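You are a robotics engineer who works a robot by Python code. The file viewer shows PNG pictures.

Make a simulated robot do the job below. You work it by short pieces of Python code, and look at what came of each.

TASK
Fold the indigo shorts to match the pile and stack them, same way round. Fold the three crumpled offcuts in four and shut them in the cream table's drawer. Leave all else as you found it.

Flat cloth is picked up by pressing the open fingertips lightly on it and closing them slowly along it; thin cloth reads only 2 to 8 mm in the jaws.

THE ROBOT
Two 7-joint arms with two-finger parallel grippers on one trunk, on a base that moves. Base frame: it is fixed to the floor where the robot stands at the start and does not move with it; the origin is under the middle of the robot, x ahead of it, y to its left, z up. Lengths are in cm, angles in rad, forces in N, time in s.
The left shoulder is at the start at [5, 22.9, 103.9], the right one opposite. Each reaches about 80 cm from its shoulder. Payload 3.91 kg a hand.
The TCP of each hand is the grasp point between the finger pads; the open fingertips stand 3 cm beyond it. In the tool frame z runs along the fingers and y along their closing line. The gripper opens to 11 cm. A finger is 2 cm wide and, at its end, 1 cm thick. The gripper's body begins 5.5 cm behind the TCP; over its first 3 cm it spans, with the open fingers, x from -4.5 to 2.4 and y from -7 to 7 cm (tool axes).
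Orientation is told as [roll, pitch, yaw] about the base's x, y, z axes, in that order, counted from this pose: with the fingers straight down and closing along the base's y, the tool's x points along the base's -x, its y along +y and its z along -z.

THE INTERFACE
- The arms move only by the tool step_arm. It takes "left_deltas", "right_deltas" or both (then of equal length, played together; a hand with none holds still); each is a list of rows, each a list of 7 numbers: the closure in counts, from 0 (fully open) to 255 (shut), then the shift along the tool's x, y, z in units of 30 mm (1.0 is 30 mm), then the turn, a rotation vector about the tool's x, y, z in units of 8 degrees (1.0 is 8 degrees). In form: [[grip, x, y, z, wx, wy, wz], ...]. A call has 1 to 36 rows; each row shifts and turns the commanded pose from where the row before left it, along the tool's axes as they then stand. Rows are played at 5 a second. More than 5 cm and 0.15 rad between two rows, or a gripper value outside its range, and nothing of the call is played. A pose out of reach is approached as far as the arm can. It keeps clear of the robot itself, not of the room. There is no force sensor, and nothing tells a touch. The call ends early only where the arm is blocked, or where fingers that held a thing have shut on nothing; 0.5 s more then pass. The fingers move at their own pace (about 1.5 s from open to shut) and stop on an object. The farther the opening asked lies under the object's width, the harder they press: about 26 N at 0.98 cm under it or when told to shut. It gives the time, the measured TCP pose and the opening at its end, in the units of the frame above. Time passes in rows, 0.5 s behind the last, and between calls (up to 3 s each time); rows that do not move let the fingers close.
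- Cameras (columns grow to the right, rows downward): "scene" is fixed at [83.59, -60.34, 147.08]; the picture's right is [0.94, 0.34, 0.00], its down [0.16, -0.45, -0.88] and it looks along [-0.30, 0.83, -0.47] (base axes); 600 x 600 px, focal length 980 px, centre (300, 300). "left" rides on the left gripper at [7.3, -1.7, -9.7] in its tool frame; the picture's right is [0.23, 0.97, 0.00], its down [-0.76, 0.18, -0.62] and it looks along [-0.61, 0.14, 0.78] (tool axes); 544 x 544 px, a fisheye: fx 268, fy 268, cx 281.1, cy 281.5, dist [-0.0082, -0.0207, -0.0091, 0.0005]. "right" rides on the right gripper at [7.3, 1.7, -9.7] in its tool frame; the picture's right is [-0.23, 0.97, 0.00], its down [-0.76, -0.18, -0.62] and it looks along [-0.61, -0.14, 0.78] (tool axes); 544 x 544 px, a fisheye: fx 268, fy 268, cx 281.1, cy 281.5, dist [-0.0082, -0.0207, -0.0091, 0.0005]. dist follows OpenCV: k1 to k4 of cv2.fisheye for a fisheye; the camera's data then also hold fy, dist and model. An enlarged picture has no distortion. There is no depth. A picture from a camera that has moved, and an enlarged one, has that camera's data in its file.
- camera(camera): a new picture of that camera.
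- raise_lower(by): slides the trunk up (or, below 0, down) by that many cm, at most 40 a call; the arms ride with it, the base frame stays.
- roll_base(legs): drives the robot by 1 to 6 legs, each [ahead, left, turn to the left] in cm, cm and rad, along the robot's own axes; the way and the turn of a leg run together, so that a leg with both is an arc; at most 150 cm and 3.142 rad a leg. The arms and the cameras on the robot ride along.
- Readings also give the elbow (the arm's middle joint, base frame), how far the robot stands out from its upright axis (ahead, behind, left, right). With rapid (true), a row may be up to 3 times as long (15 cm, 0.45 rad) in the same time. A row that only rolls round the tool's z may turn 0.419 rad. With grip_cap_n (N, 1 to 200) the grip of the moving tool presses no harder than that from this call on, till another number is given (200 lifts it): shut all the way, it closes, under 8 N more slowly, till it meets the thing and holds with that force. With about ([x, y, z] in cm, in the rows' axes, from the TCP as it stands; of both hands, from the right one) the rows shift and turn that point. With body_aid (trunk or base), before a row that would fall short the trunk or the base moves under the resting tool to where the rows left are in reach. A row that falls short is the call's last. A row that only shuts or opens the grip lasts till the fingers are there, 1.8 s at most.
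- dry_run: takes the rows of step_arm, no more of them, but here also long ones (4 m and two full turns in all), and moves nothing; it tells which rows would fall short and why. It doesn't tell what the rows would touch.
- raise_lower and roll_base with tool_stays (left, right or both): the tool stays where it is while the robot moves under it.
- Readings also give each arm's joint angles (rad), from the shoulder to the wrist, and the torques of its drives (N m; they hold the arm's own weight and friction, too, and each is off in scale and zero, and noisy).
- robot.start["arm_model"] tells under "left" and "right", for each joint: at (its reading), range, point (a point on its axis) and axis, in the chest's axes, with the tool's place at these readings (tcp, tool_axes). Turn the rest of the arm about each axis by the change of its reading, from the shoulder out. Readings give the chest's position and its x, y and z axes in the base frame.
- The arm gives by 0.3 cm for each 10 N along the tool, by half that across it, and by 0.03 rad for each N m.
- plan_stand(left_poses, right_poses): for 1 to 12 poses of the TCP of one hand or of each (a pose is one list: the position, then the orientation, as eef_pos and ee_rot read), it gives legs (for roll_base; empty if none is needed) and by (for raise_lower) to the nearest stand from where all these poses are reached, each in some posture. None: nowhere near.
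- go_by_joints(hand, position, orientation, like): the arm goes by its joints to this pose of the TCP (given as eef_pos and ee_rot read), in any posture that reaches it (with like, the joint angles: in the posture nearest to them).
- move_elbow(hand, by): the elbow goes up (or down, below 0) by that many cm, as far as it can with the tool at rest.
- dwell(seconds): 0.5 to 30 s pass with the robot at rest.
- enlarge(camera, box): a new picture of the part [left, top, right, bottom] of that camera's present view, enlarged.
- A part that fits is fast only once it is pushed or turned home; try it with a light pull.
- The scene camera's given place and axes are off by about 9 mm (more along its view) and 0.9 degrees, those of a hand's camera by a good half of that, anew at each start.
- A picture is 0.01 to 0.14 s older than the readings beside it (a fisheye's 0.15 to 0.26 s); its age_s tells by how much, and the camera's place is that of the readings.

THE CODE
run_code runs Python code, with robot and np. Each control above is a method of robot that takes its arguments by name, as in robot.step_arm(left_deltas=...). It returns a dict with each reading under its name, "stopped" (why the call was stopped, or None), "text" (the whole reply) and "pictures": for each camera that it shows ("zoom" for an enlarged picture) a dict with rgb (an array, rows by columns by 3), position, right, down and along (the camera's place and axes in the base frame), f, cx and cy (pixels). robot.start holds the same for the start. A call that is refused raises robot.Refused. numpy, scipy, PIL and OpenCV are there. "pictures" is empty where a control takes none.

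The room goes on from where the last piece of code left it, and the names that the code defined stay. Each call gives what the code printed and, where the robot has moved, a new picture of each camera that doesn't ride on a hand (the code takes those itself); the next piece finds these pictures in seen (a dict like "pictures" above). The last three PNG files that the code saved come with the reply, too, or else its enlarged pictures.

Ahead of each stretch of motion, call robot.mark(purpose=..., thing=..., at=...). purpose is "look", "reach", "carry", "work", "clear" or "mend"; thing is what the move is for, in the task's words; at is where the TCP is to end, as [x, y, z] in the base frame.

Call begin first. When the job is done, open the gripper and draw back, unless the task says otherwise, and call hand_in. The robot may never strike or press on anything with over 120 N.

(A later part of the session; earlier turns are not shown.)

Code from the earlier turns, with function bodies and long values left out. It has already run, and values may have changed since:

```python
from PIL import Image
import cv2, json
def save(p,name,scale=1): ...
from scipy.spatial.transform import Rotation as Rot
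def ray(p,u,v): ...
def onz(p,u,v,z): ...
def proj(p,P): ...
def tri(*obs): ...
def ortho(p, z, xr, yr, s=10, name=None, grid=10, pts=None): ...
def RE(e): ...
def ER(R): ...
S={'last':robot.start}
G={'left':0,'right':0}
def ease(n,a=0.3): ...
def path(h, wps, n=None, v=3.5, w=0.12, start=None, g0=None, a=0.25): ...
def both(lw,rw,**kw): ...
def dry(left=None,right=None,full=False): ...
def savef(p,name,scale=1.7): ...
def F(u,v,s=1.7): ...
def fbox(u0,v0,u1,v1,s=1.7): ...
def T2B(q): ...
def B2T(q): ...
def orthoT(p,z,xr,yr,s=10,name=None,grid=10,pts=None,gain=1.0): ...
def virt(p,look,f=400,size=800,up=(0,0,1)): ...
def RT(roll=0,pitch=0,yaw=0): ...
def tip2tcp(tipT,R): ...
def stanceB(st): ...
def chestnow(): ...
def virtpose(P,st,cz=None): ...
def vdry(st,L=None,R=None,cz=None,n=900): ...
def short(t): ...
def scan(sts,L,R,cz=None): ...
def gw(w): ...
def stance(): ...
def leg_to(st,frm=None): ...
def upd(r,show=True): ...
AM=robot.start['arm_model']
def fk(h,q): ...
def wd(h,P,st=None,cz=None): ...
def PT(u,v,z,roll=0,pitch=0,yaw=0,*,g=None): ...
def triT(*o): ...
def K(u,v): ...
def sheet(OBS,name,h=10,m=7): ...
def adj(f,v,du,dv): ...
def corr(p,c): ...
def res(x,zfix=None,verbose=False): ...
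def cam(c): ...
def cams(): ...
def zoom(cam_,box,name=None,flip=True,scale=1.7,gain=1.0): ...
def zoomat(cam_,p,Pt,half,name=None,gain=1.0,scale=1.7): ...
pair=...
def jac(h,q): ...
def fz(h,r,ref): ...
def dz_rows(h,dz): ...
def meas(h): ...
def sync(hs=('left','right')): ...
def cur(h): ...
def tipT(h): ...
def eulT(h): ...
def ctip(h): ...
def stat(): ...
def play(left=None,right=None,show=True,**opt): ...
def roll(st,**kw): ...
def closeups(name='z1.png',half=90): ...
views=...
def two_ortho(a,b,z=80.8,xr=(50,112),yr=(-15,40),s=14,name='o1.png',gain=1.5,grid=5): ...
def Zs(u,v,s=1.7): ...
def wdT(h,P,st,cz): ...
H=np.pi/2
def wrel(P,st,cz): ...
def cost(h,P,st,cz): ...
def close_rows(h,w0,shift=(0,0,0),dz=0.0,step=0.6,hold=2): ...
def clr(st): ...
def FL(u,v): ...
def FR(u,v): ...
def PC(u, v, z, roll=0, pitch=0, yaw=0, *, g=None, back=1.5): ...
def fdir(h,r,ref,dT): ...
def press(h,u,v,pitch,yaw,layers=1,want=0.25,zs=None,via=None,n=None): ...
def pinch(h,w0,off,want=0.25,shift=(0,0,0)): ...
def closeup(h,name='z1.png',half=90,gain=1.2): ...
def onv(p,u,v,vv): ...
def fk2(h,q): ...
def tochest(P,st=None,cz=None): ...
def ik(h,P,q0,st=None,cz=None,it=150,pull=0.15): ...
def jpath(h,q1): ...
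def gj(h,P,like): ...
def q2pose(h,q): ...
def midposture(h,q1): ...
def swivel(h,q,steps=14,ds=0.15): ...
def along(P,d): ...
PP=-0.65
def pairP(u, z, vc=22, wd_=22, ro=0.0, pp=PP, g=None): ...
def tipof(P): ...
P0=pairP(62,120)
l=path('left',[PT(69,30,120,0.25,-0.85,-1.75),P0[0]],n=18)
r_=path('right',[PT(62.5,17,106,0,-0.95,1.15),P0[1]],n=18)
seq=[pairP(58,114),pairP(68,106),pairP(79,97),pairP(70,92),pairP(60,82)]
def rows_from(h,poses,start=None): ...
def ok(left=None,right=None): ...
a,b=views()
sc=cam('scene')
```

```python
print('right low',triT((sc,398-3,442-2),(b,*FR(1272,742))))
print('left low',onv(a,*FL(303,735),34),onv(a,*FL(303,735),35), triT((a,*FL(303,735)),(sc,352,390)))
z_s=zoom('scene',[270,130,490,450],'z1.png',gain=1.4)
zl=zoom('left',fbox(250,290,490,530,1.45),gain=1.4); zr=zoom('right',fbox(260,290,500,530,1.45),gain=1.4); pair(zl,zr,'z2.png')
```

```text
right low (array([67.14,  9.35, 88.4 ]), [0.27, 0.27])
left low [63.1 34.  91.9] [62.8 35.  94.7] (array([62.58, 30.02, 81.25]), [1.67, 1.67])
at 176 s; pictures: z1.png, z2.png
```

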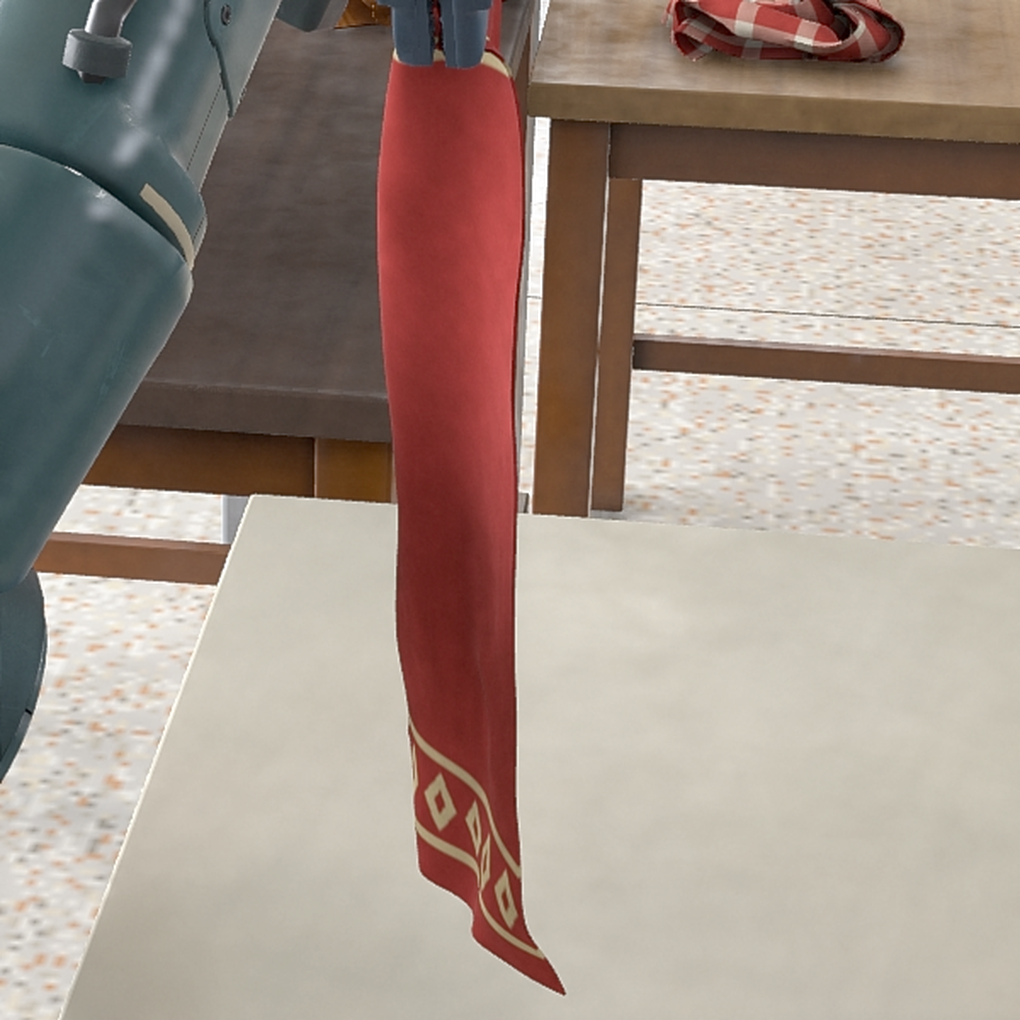

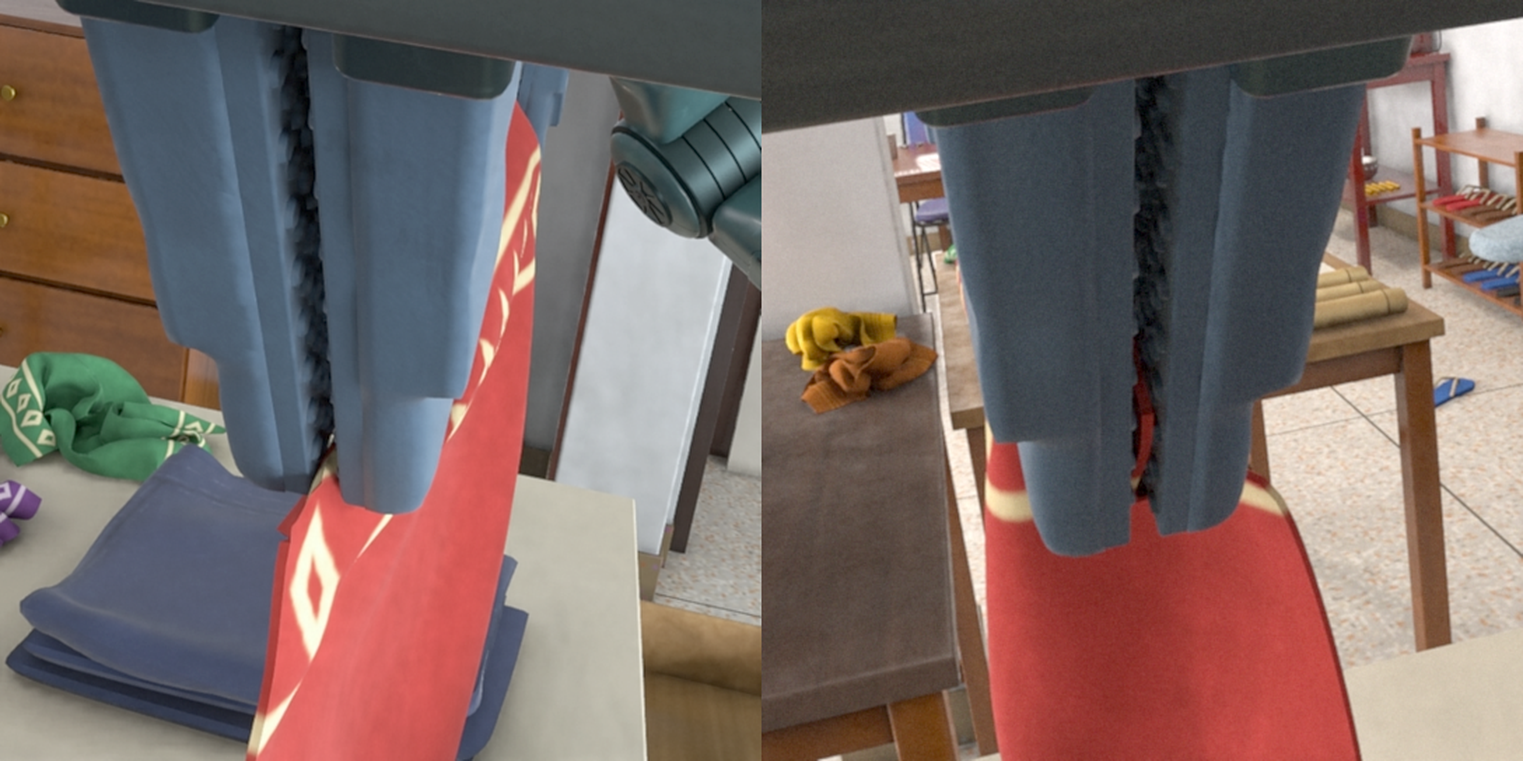

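```python
def pr2_(u,z,ro=0.0,vl=33.5,vr=10.3,pl_=-0.68,pr_=-0.15,g=None):
    return PT(u,vl,z,-ro,pl_,-H,g=g),PT(u,vr,z,ro,pr_,H,g=g)
W=[pr2_(57,114.5,pr_=-0.25),pr2_(58,111.5,pr_=-0.2),pr2_(69,102.5),pr2_(81,94.5)]
l1,r1=both([W[0][0]],[W[0][1]],n=8)
l2=path('left',[w[0] for w in W[1:]],n=18,start=l1[-1][:2]); r2=path('right',[w[1] for w in W[1:]],n=18,start=r1[-1][:2])
back=[pr2_(76,93),pr2_(68,88),pr2_(61,82,-0.3)]
if ok(l1+l2+[w[0] for w in back],r1+r2+[w[1] for w in back]):
    robot.mark(purpose='work',thing='the red offcut: lay its lower half flat',at=list(W[-1][1][0]))
    play(l1+l2,r1+r2); a,b=views(); sc=cam('scene'); orthoT(sc,80.2,(50,95),(0,45),s=18,grid=5,name='o1.png')
```

```text
left hand would fall short: row 29 (row 29: joint 4 at its end (1 is at the shoulder); short by 1.1 cm and 0.035 rad; the last pose is in reach with the trunk moved by 5.0 cm; with body_aid the robot looks for a place from which the rows are in reach)
at 176 s; pictures: scene
```

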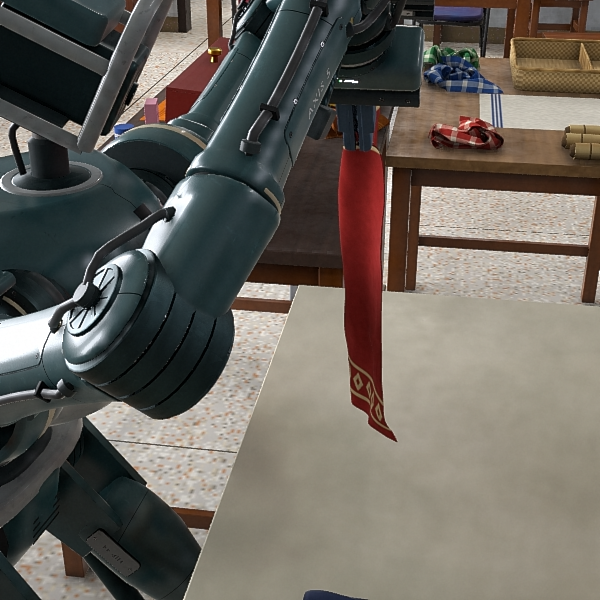

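```python
W=[pr2_(59,114.5,pr_=-0.25),pr2_(60,111.5,pr_=-0.2),pr2_(71,102.5),pr2_(83,94.5)]
l1,r1=both([W[0][0]],[W[0][1]],n=8)
l2=path('left',[w[0] for w in W[1:]],n=18,start=l1[-1][:2]); r2=path('right',[w[1] for w in W[1:]],n=18,start=r1[-1][:2])
back=[pr2_(78,93),pr2_(70,88),pr2_(63,82,-0.25)]
if ok(l1+l2+[w[0] for w in back],r1+r2+[w[1] for w in back]):
    robot.mark(purpose='work',thing='the red offcut: lay its lower half flat',at=list(W[-1][1][0]))
    play(l1+l2,r1+r2); a,b=views(); sc=cam('scene'); two_ortho(sc,a,80.2,(50,95),(0,45),s=16,gain=1.2)
```

```text
every row is in reach
t 182.1 stopped None stance [28.051 14.601 -0.138] cz 103.75
  left tip [82.94 33.44 94.49] off [-0.06 -0.06 -0.01] rpy [ 0.   -0.68 -1.57] w 0.22 elb [ 55.  59. 114.] q [-0.94  2.17  0.87  1.44  2.58 -1.2  -1.26]
  right tip [82.96 10.27 94.47] off [-0.04 -0.03 -0.03] rpy [-0.   -0.15  1.57] w 0.22 elb [ 60. -12. 111.] q [ 1.8   0.02 -1.53  0.89  1.83 -1.64 -0.81]
at 182 s; pictures: scene, v.png, o1.png
```

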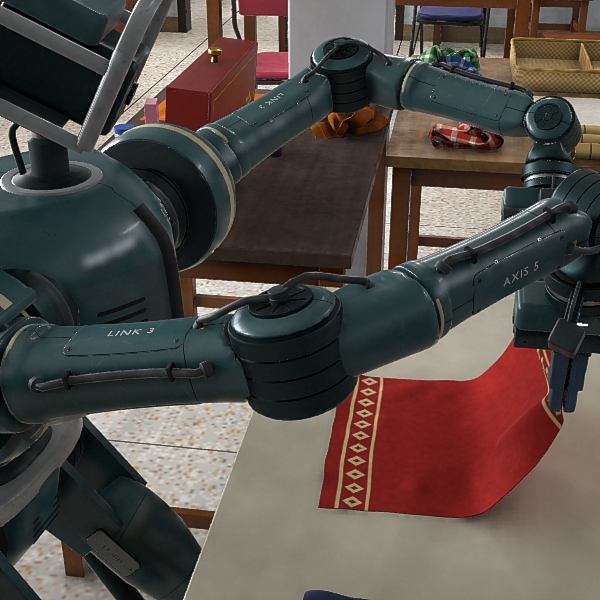

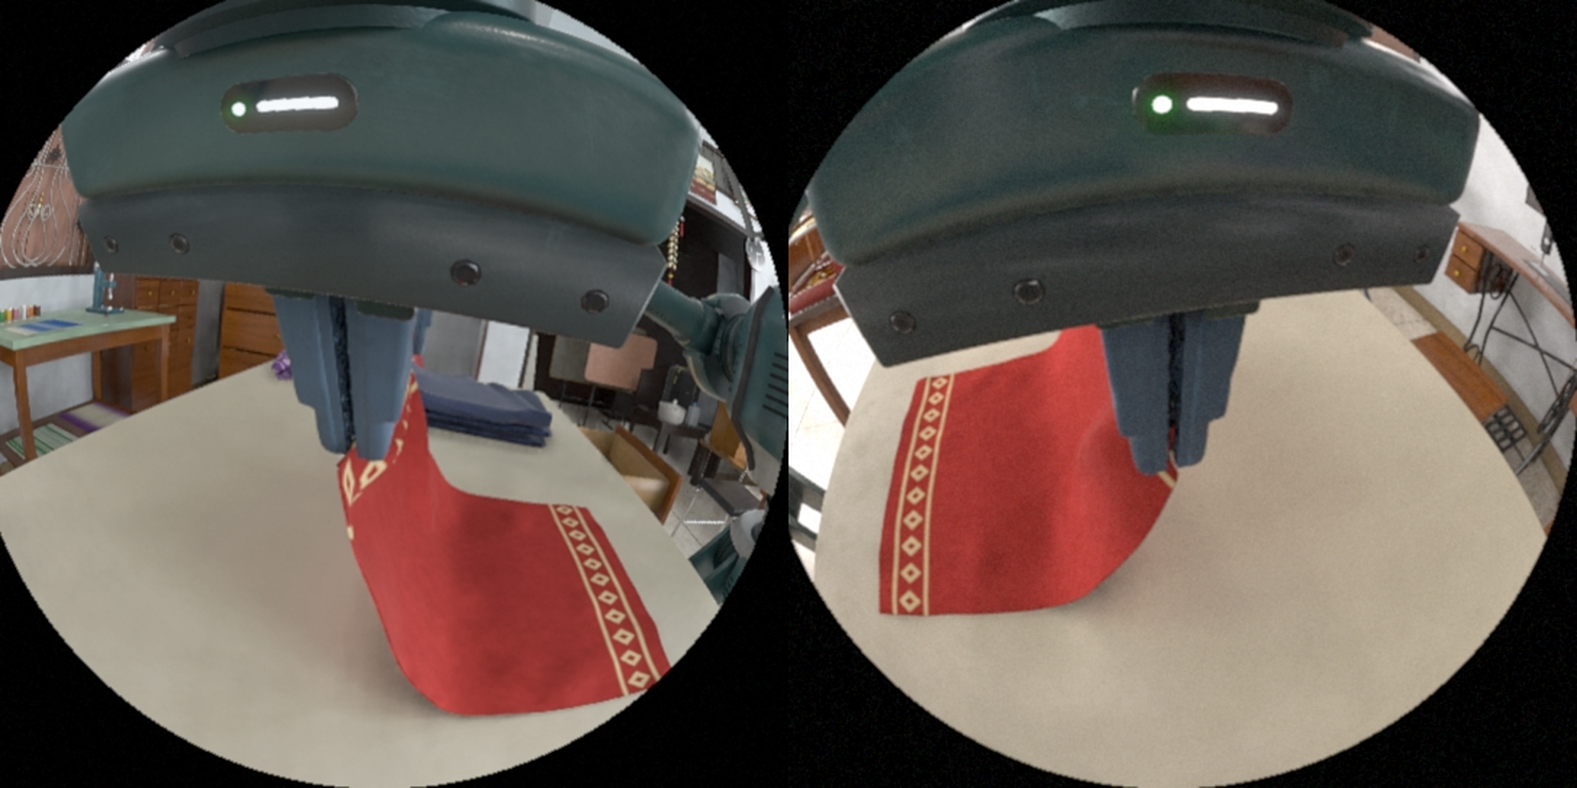

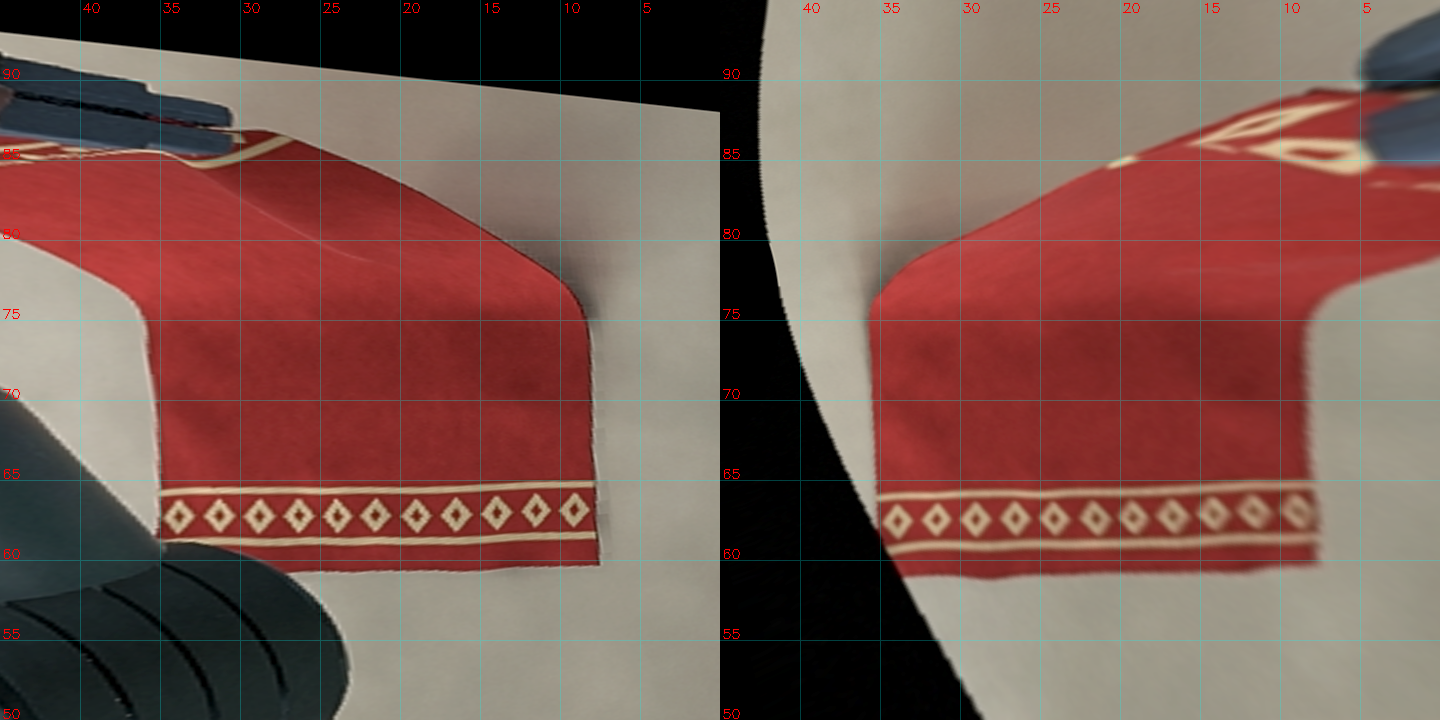

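```python
def pr3(u,z,ro,vl,vr,du=0,pl_=-0.6,pr_=-0.15,g=None): return PT(u,vl,z,-ro,pl_,-H,g=g),PT(u+du,vr,z,ro,pr_,H,g=g)
for ro in(-0.35,-0.25,-0.15):
    W=[pr3(77,93.5,0,33,9.9),pr3(68,88.5,ro/2,32.4,9.3),pr3(61.3,82,ro,32,8.9,0.1)]
    l,r_=both([w[0] for w in W],[w[1] for w in W],n=16)
    if ok(l,r_): break
robot.mark(purpose='work',thing='the red offcut: fold it in half',at=list(W[-1][1][0]))
play(l,r_); a,b=views(); sc=cam('scene'); two_ortho(b,a,80.4,(50,85),(0,45),s=17,gain=1.2)
```

```text
left hand would fall short: row 13, 14, 15, 16 (row 13: joint 4 at its end (1 is at the shoulder); short by 0.8 cm and 0.017 rad; the last pose is in reach with the trunk moved by 10.0 cm; with body_aid the robot looks for a place from which the rows are in reach)
left hand would fall short: row 15, 16 (row 15: joint 4 at its end (1 is at the shoulder); short by 1.1 cm and 0.017 rad; the last pose is in reach with the trunk moved by 5.0 cm; with body_aid the robot looks for a place from which the rows are in reach)
every row is in reach
t 186.0 stopped None stance [28.063 14.609 -0.138] cz 103.75
  left tip [61.33 31.8  81.96] off [ 0.03 -0.2  -0.04] rpy [ 0.15 -0.6  -1.57] w 0.22 elb [39. 67. 99.] q [-0.65  1.37  0.54  2.48  1.63 -1.05 -0.64]
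  right tip [61.38  8.87 81.98] off [-0.02 -0.03 -0.02] rpy [-0.15 -0.15  1.57] w 0.22 elb [ 57. -24. 107.] q [ 1.68  0.45 -1.68  2.18  1.46 -1.31  0.06]
at 186 s; pictures: scene, v.png, o1.png
```

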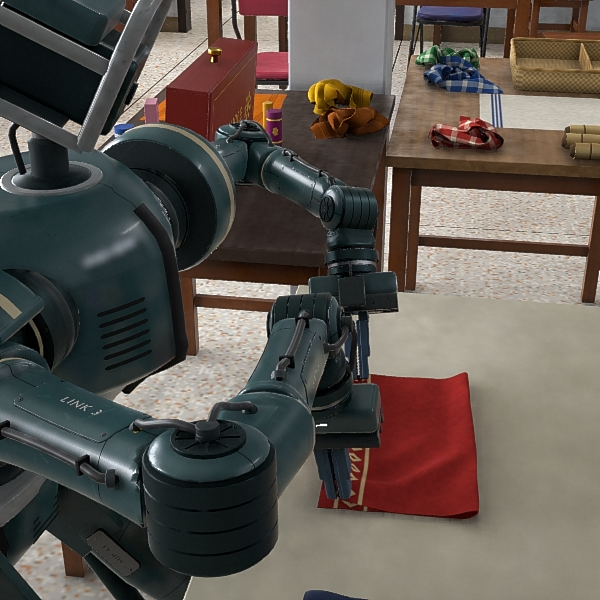

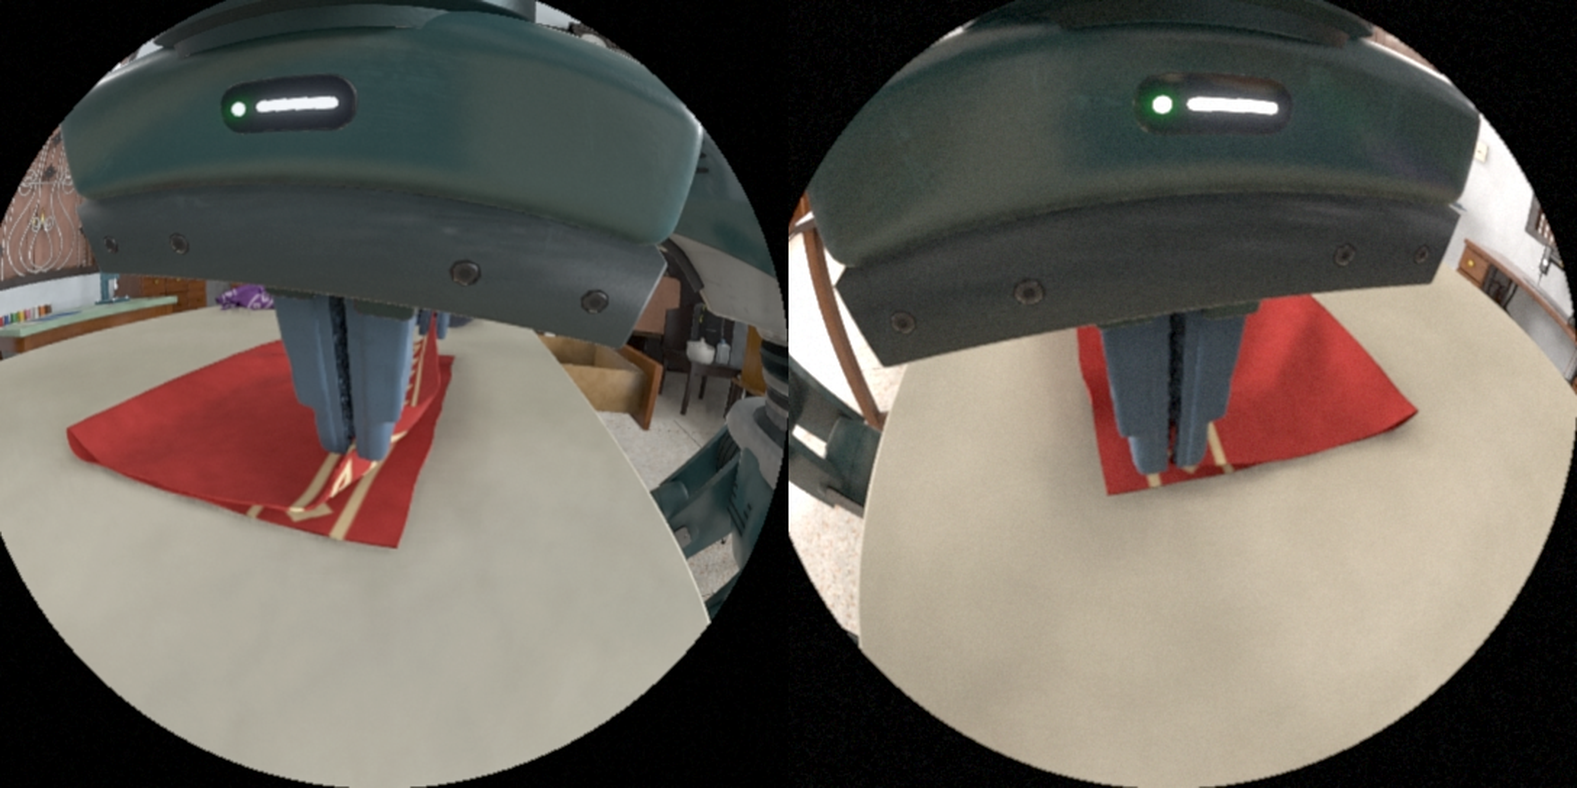

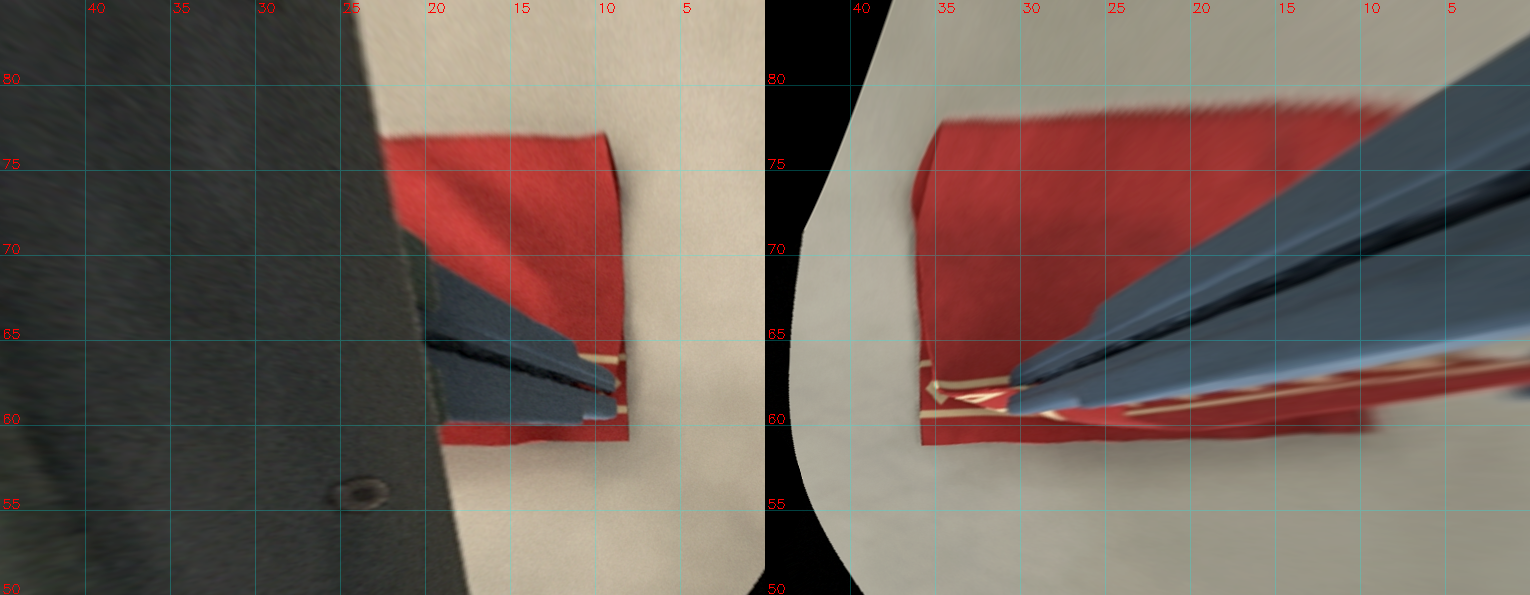

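```python
def release(h,P,g1=2.2,dT=(-0.5,0,0)):
    d=T2B(np.array(dT,float)); return [(P[0]+d*f,P[1],gw(w)) for f,w in((0.2,1.3),(0.6,g1),(1,g1+0.6))]
Pl=PT(61.6,32,81.7,0.15,-0.6,-H); Pr=PT(61.4,8.9,81.4,-0.15,-0.15,H)
l=[Pl]+release('left',Pl); r_=[Pr]+release('right',Pr)
l+=path('left',[PT(60.5,32.5,84.5,0.1,-0.55,-H),PT(66,37,89,0,-0.4,-1.4),PT(73,44,97,0,-0.4,-1.2,g=gw(3.6))],n=15,start=l[-1][:2],g0=l[-1][2])
r_+=path('right',[PT(59.5,8.9,85,-0.15,-0.15,H),PT(62,14,92,0,-0.1,0.9,g=gw(5)),PT(68,21.7,95,0,0,0.03,g=gw(7))],n=15,start=r_[-1][:2],g0=r_[-1][2])
if ok(l,r_):
    robot.mark(purpose='clear',thing='the red offcut',at=list(r_[-1][0]))
    play(l,r_); a,b=views(); sc=cam('scene'); two_ortho(b,a,80.4,(50,85),(0,45),s=17,gain=1.2)
```

```text
every row is in reach
t 190.4 stopped None stance [28.065 14.618 -0.138] cz 103.81
  left tip [72.95 43.96 96.87] off [-0.05 -0.04 -0.13] rpy [-0.  -0.4 -1.2] w 3.66 elb [ 45.  66. 109.] q [-0.48  1.74  0.81  1.87  2.05 -1.5  -0.6 ]
  right tip [67.93 21.75 94.95] off [-0.07  0.05 -0.05] rpy [-0.   -0.    0.03] w 7.1 elb [ 58.  -7. 116.] q [ 1.97 -0.13 -1.6   1.33  1.97 -1.59  1.28]
at 190 s; pictures: scene, v.png, o1.png
```

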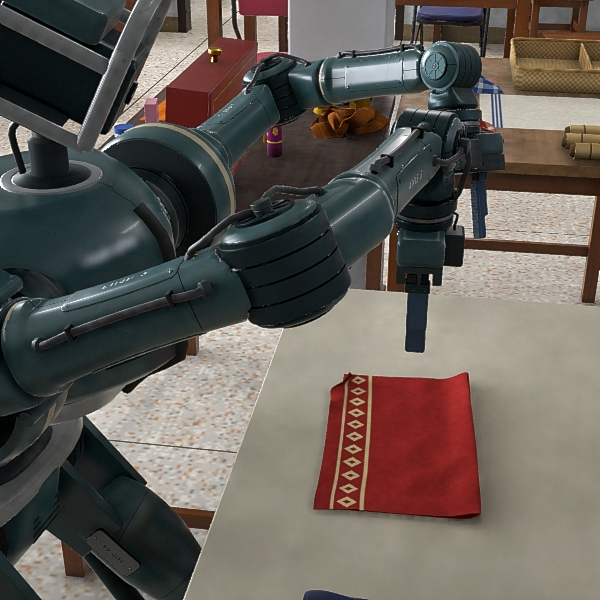

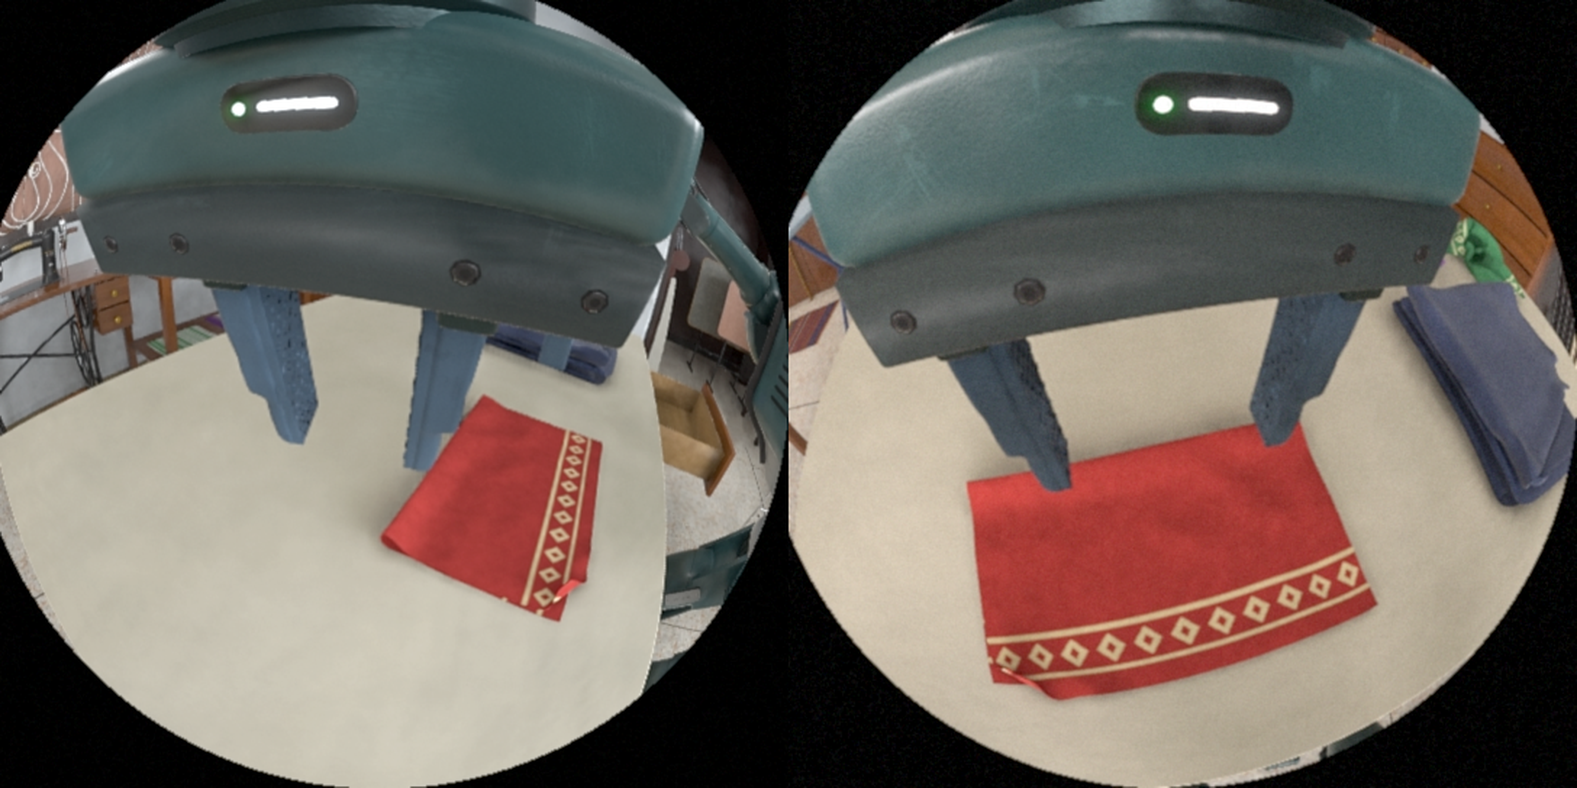

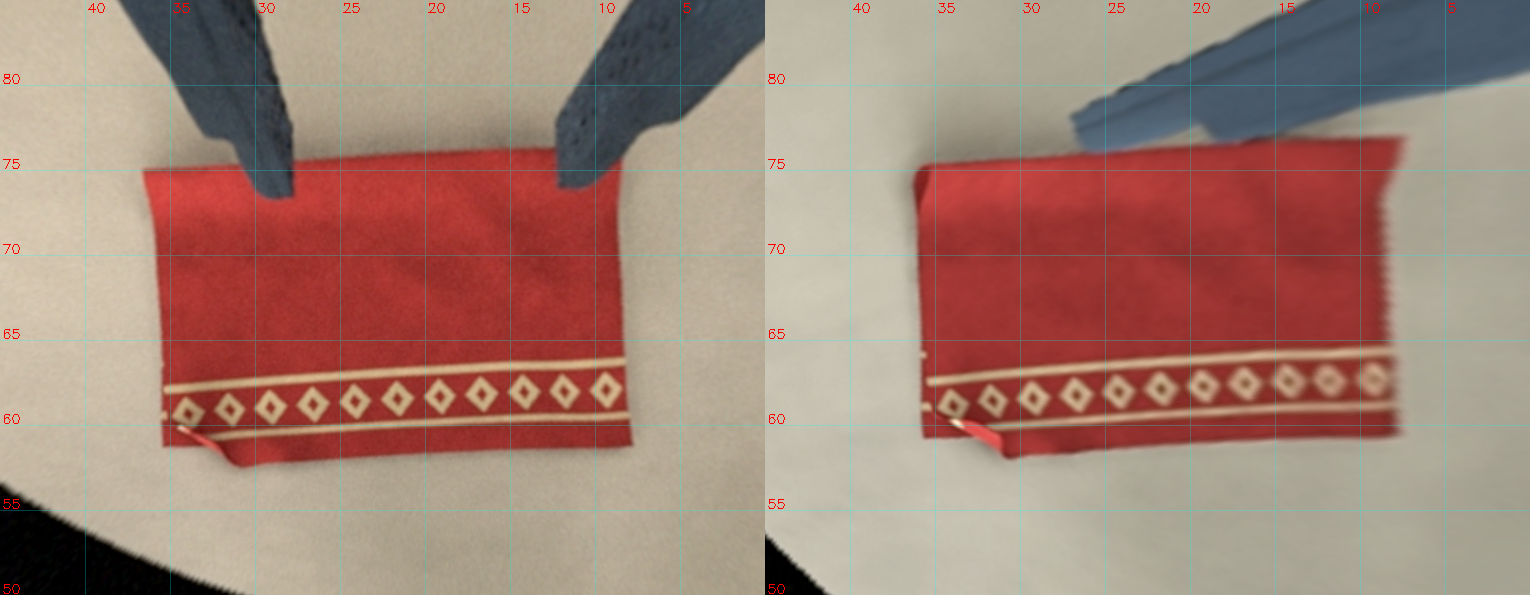

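```python
zl=zoomat('left',a,[60,33,81],35,gain=1.2); zs_=zoom('scene',[310,350,380,420]); 
im=np.hstack([zl['rgb'][::-1,::-1],cv2.resize(zs_['rgb'],(544,544))]); Image.fromarray(im).save('z1.png')
```

```text
at 190 s; pictures: z1.png
```

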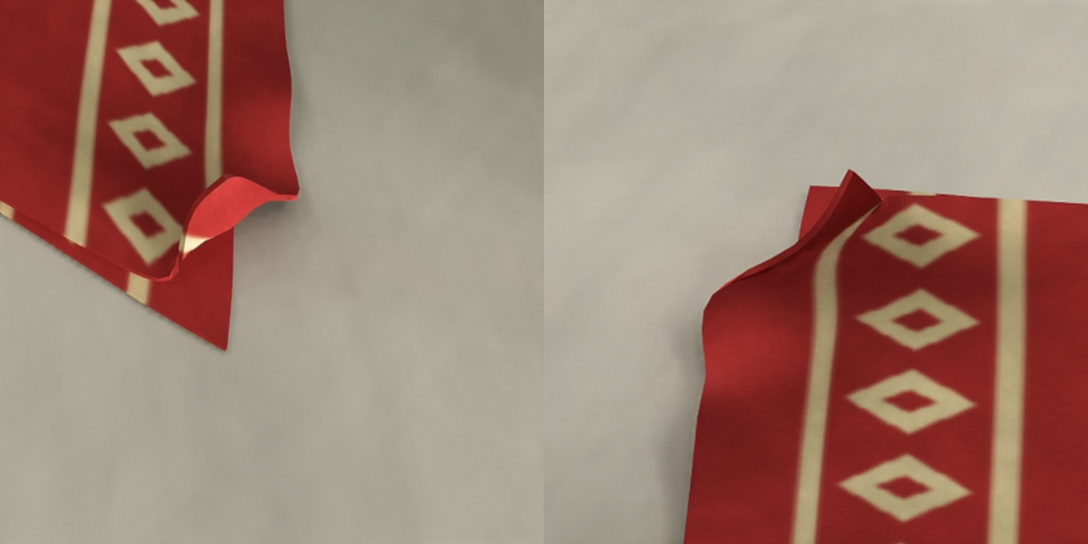

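```python
robot.mark(purpose='work',thing='the red offcut: second fold',at=list(T2B([67.5,21.85,83.4])))
off=press('right',67.5,21.85,0,0.03,layers=2)
if off:
    pinch('right',7,off); a,b=views(); z_s=zoom('scene',[300,340,500,540],'z1.png')
```

```text
off 0.16 tip z 80.37
t 198.6 stopped None stance [28.02  14.597 -0.138] cz 103.67
  left tip [72.9  43.94 96.9 ] off [-0.1  -0.06 -0.1 ] rpy [-0.  -0.4 -1.2] w 3.66 elb [ 45.  66. 109.] q [-0.48  1.74  0.82  1.87  2.05 -1.5  -0.6 ]
  right tip [67.49 21.82 80.36] off [-0.01 -0.03  0.24] rpy [-0.   -0.    0.03] w 0.41 elb [ 60.  -7. 109.] q [ 1.76 -0.14 -1.81  1.44  1.79 -1.34  1.36]
at 199 s; pictures: scene, v.png, z1.png
```

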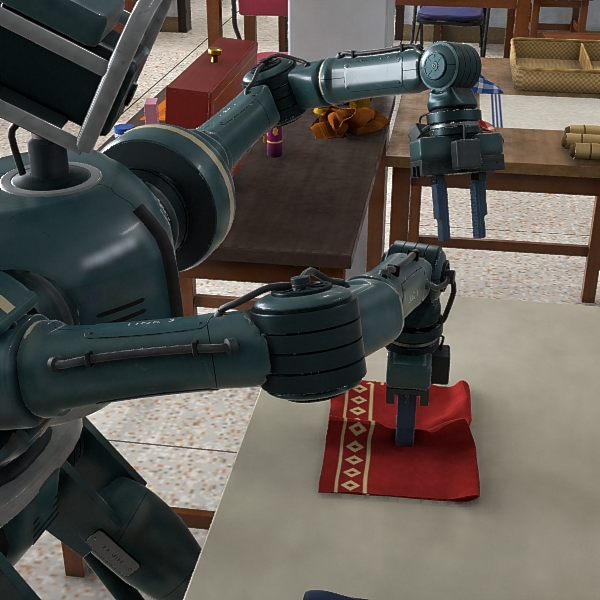

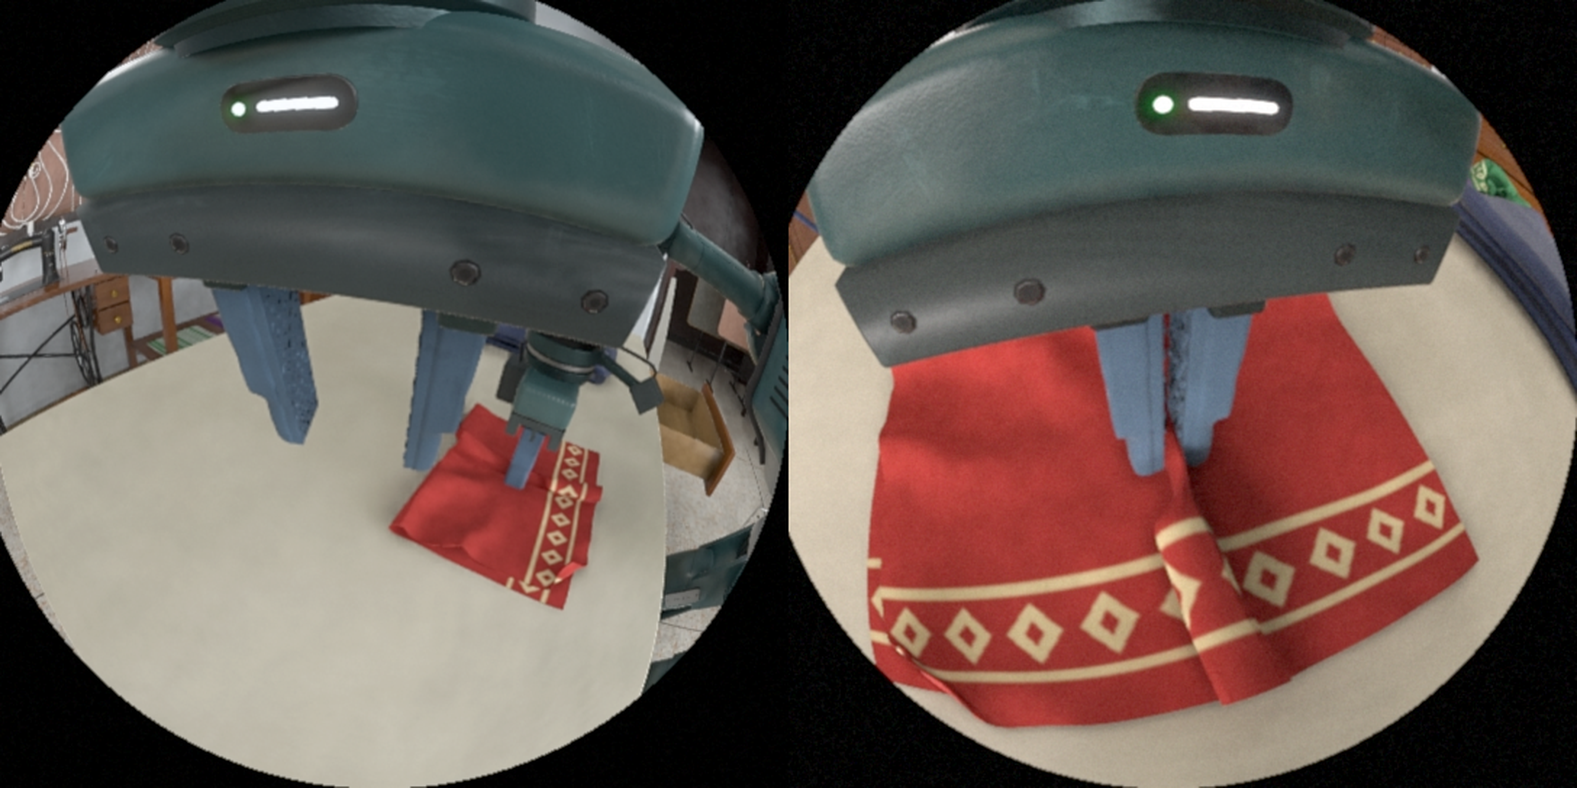

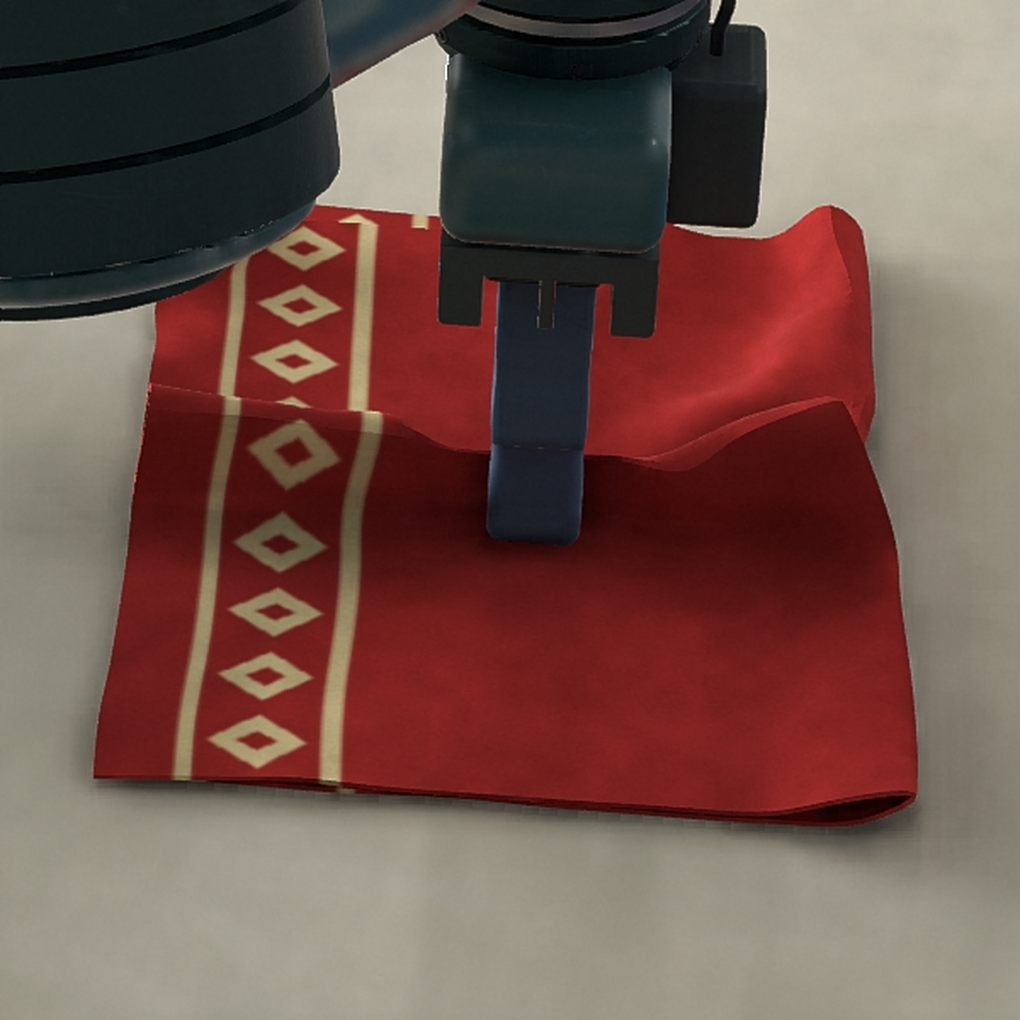

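```python
r_=path('right',[PT(67,20,95,0,0,0.03)],n=9)
play(None,r_); a,b=views(); z_s=zoom('scene',[300,300,520,520],'z1.png')
```

```text
t 201.0 stopped None stance [28.065 14.618 -0.138] cz 103.69
  left tip [72.94 43.95 96.91] off [-0.06 -0.05 -0.09] rpy [-0.  -0.4 -1.2] w 3.66 elb [ 45.  66. 109.] q [-0.48  1.74  0.82  1.87  2.05 -1.5  -0.6 ]
  right tip [66.85 20.01 94.93] off [-0.15  0.01 -0.07] rpy [-0.01  0.    0.03] w 0.41 elb [ 58.  -9. 116.] q [ 1.98 -0.06 -1.59  1.42  1.98 -1.59  1.32]
at 203 s; pictures: scene, v.png, z1.png
```

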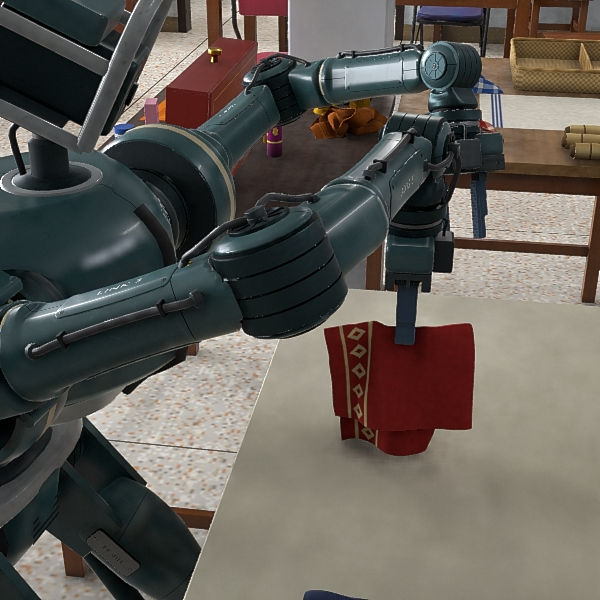

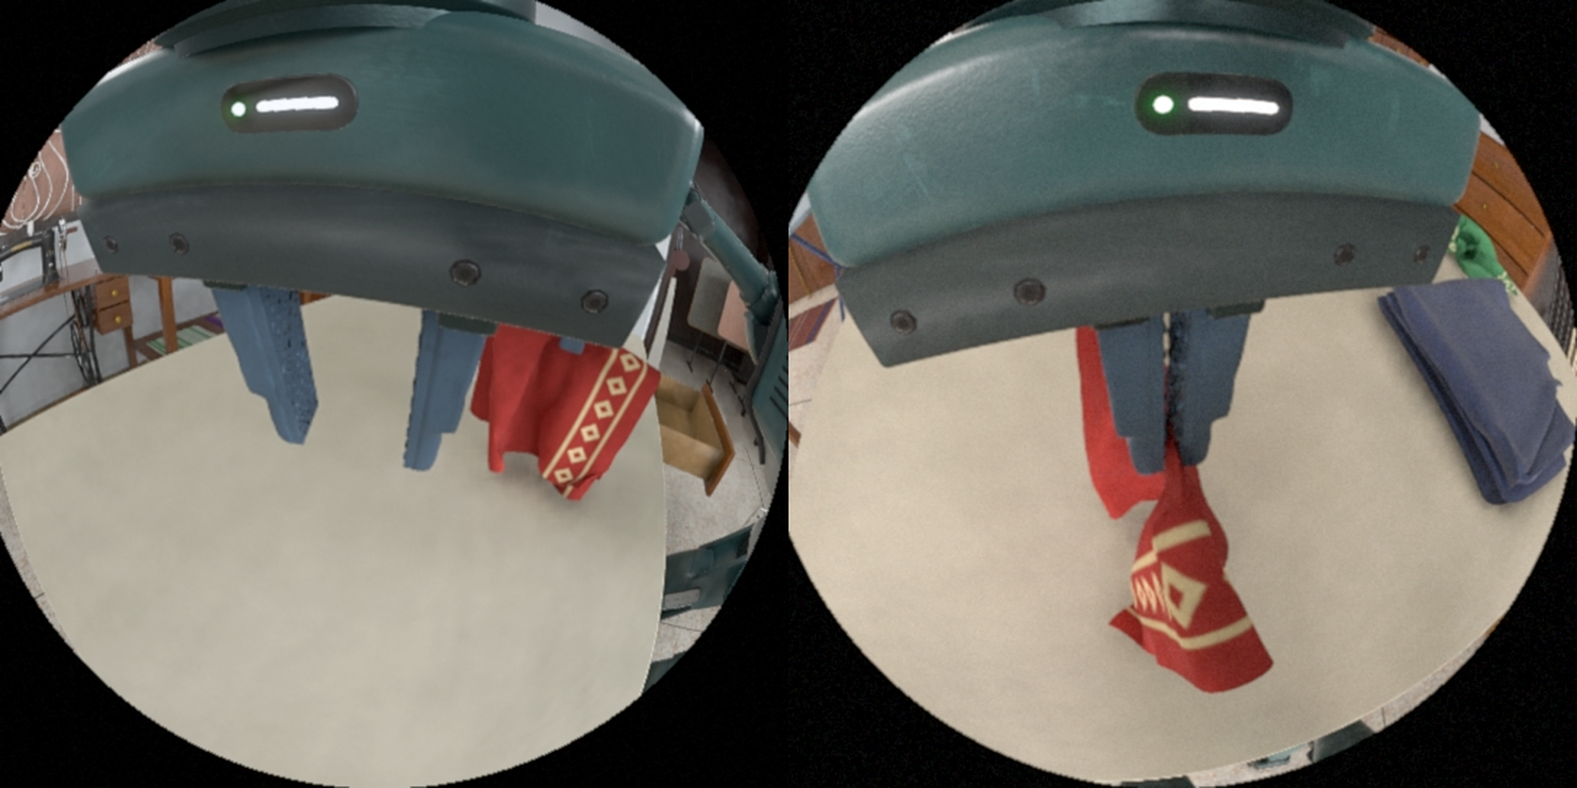

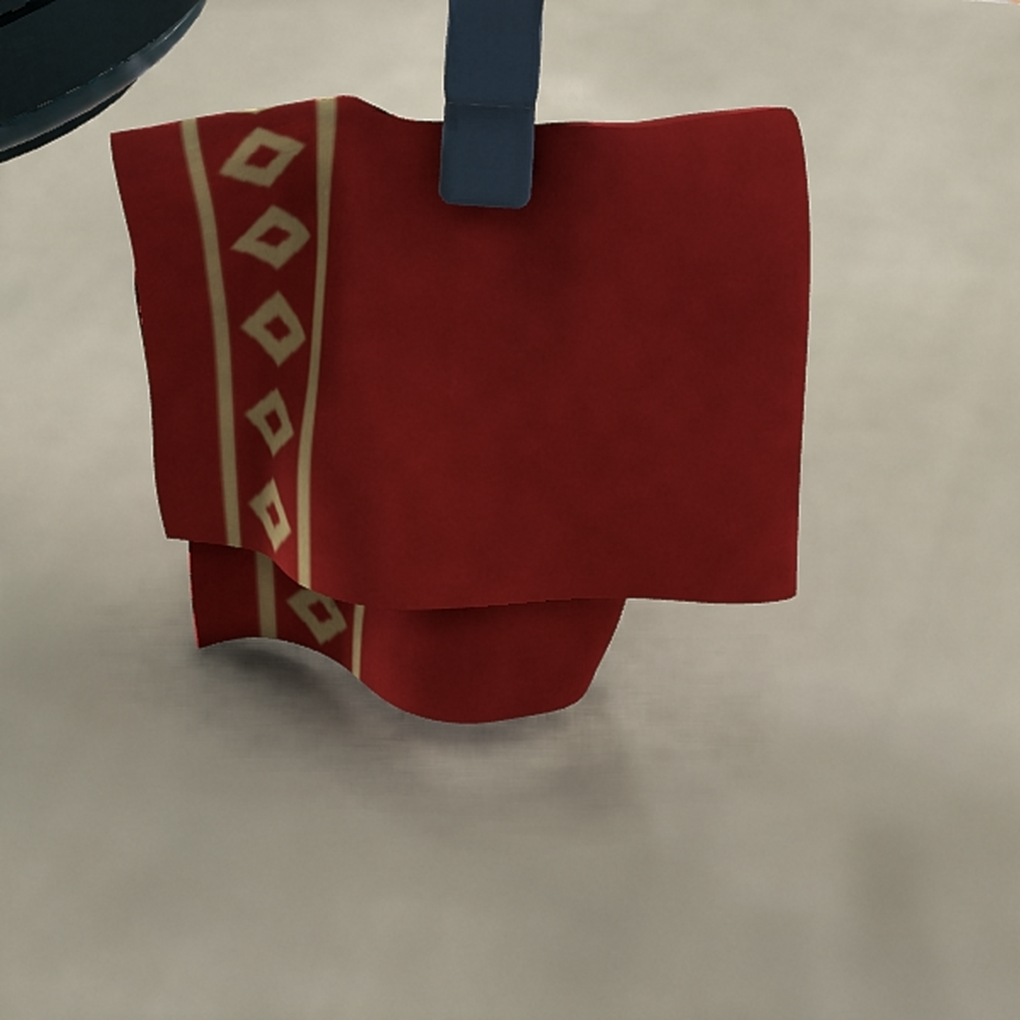

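```python
def simq(h,poses,q=None,st=None,every=4):
    q=np.array(q if q is not None else S['last'][h+'_joint angles'],float); lim=np.array(AM[h]['range']); prev=cur(h) if st is None else poses[0][:2]
    for i,P in enumerate(poses):
        for t in np.linspace(0.2,1,5):
            Pm=(prev[0]+(P[0]-prev[0])*t,prev[1]*Rot.from_rotvec((prev[1].inv()*P[1]).as_rotvec()*t)); p,R=tochest(Pm,st)
            for _ in range(2):
                pp,RR,pts,axs=fk2(h,q); J=np.vstack([np.cross(axs,pp-pts).T/30,axs.T]); q=q+np.linalg.pinv(J,1e-3)@np.r_[(p-pp)/30,Rot.from_matrix(R@RR.T).as_rotvec()]
        prev=P[:2]
        if i%every==0 or i==len(poses)-1: print(i,q.round(2),pts[3].round(0))
    return q
r_=path('right',[PT(61,0,100,0,0,0.0),PT(52,-28,99.5,0,0,0),PT(38.8,-43,93,0,0,0)],v=3.5)
ext=path('right',[PT(38.8,-44.5,79,0,0,0),PT(38.8,-35,68,-0.3,0,0)],start=r_[-1][:2],n=8)
print(len(r_)); ok(None,r_+ext); simq('right',r_+ext);
```

```text
27
right hand would fall short: row 18, 19, 20, 21, 22, 23, 24, 25, 26, 27 (row 18: joint 1, 6 at its end (1 is at the shoulder); short by 0.5 cm and 0.0 rad; another posture of the arm reaches the last pose; with body_aid the robot looks for a place from which the rows are in reach)
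0 [ 1.98 -0.04 -1.59  1.45  1.98 -1.59  1.32] [ 33. -20.  12.]
4 [ 2.02  0.18 -1.55  1.66  2.02 -1.62  1.34] [ 33. -27.  13.]
8 [ 2.07  0.58 -1.51  1.95  2.09 -1.72  1.29] [ 29. -38.  13.]
12 [ 2.07  1.03 -1.48  2.13  2.08 -1.86  1.04] [ 20. -48.   9.]
16 [ 2.08  1.43 -1.46  2.11  1.98 -2.05  0.64] [ 10. -53.   3.]
20 [ 2.09  1.76 -1.45  2.03  1.79 -2.17  0.2 ] [  2. -54.  -2.]
24 [ 2.08  2.   -1.46  1.98  1.61 -2.18 -0.15] [ -5. -52.  -5.]
28 [ 2.05  2.12 -1.62  1.98  1.48 -2.   -0.3 ] [ -8. -50.  -7.]
32 [ 1.98  2.3  -2.16  2.23  1.   -1.51 -0.11] [-12. -47.  -9.]
34 [ 1.99  2.3  -2.43  2.39  0.69 -1.47  0.14] [-12. -47.  -9.]
at 203 s; pictures: scene
```

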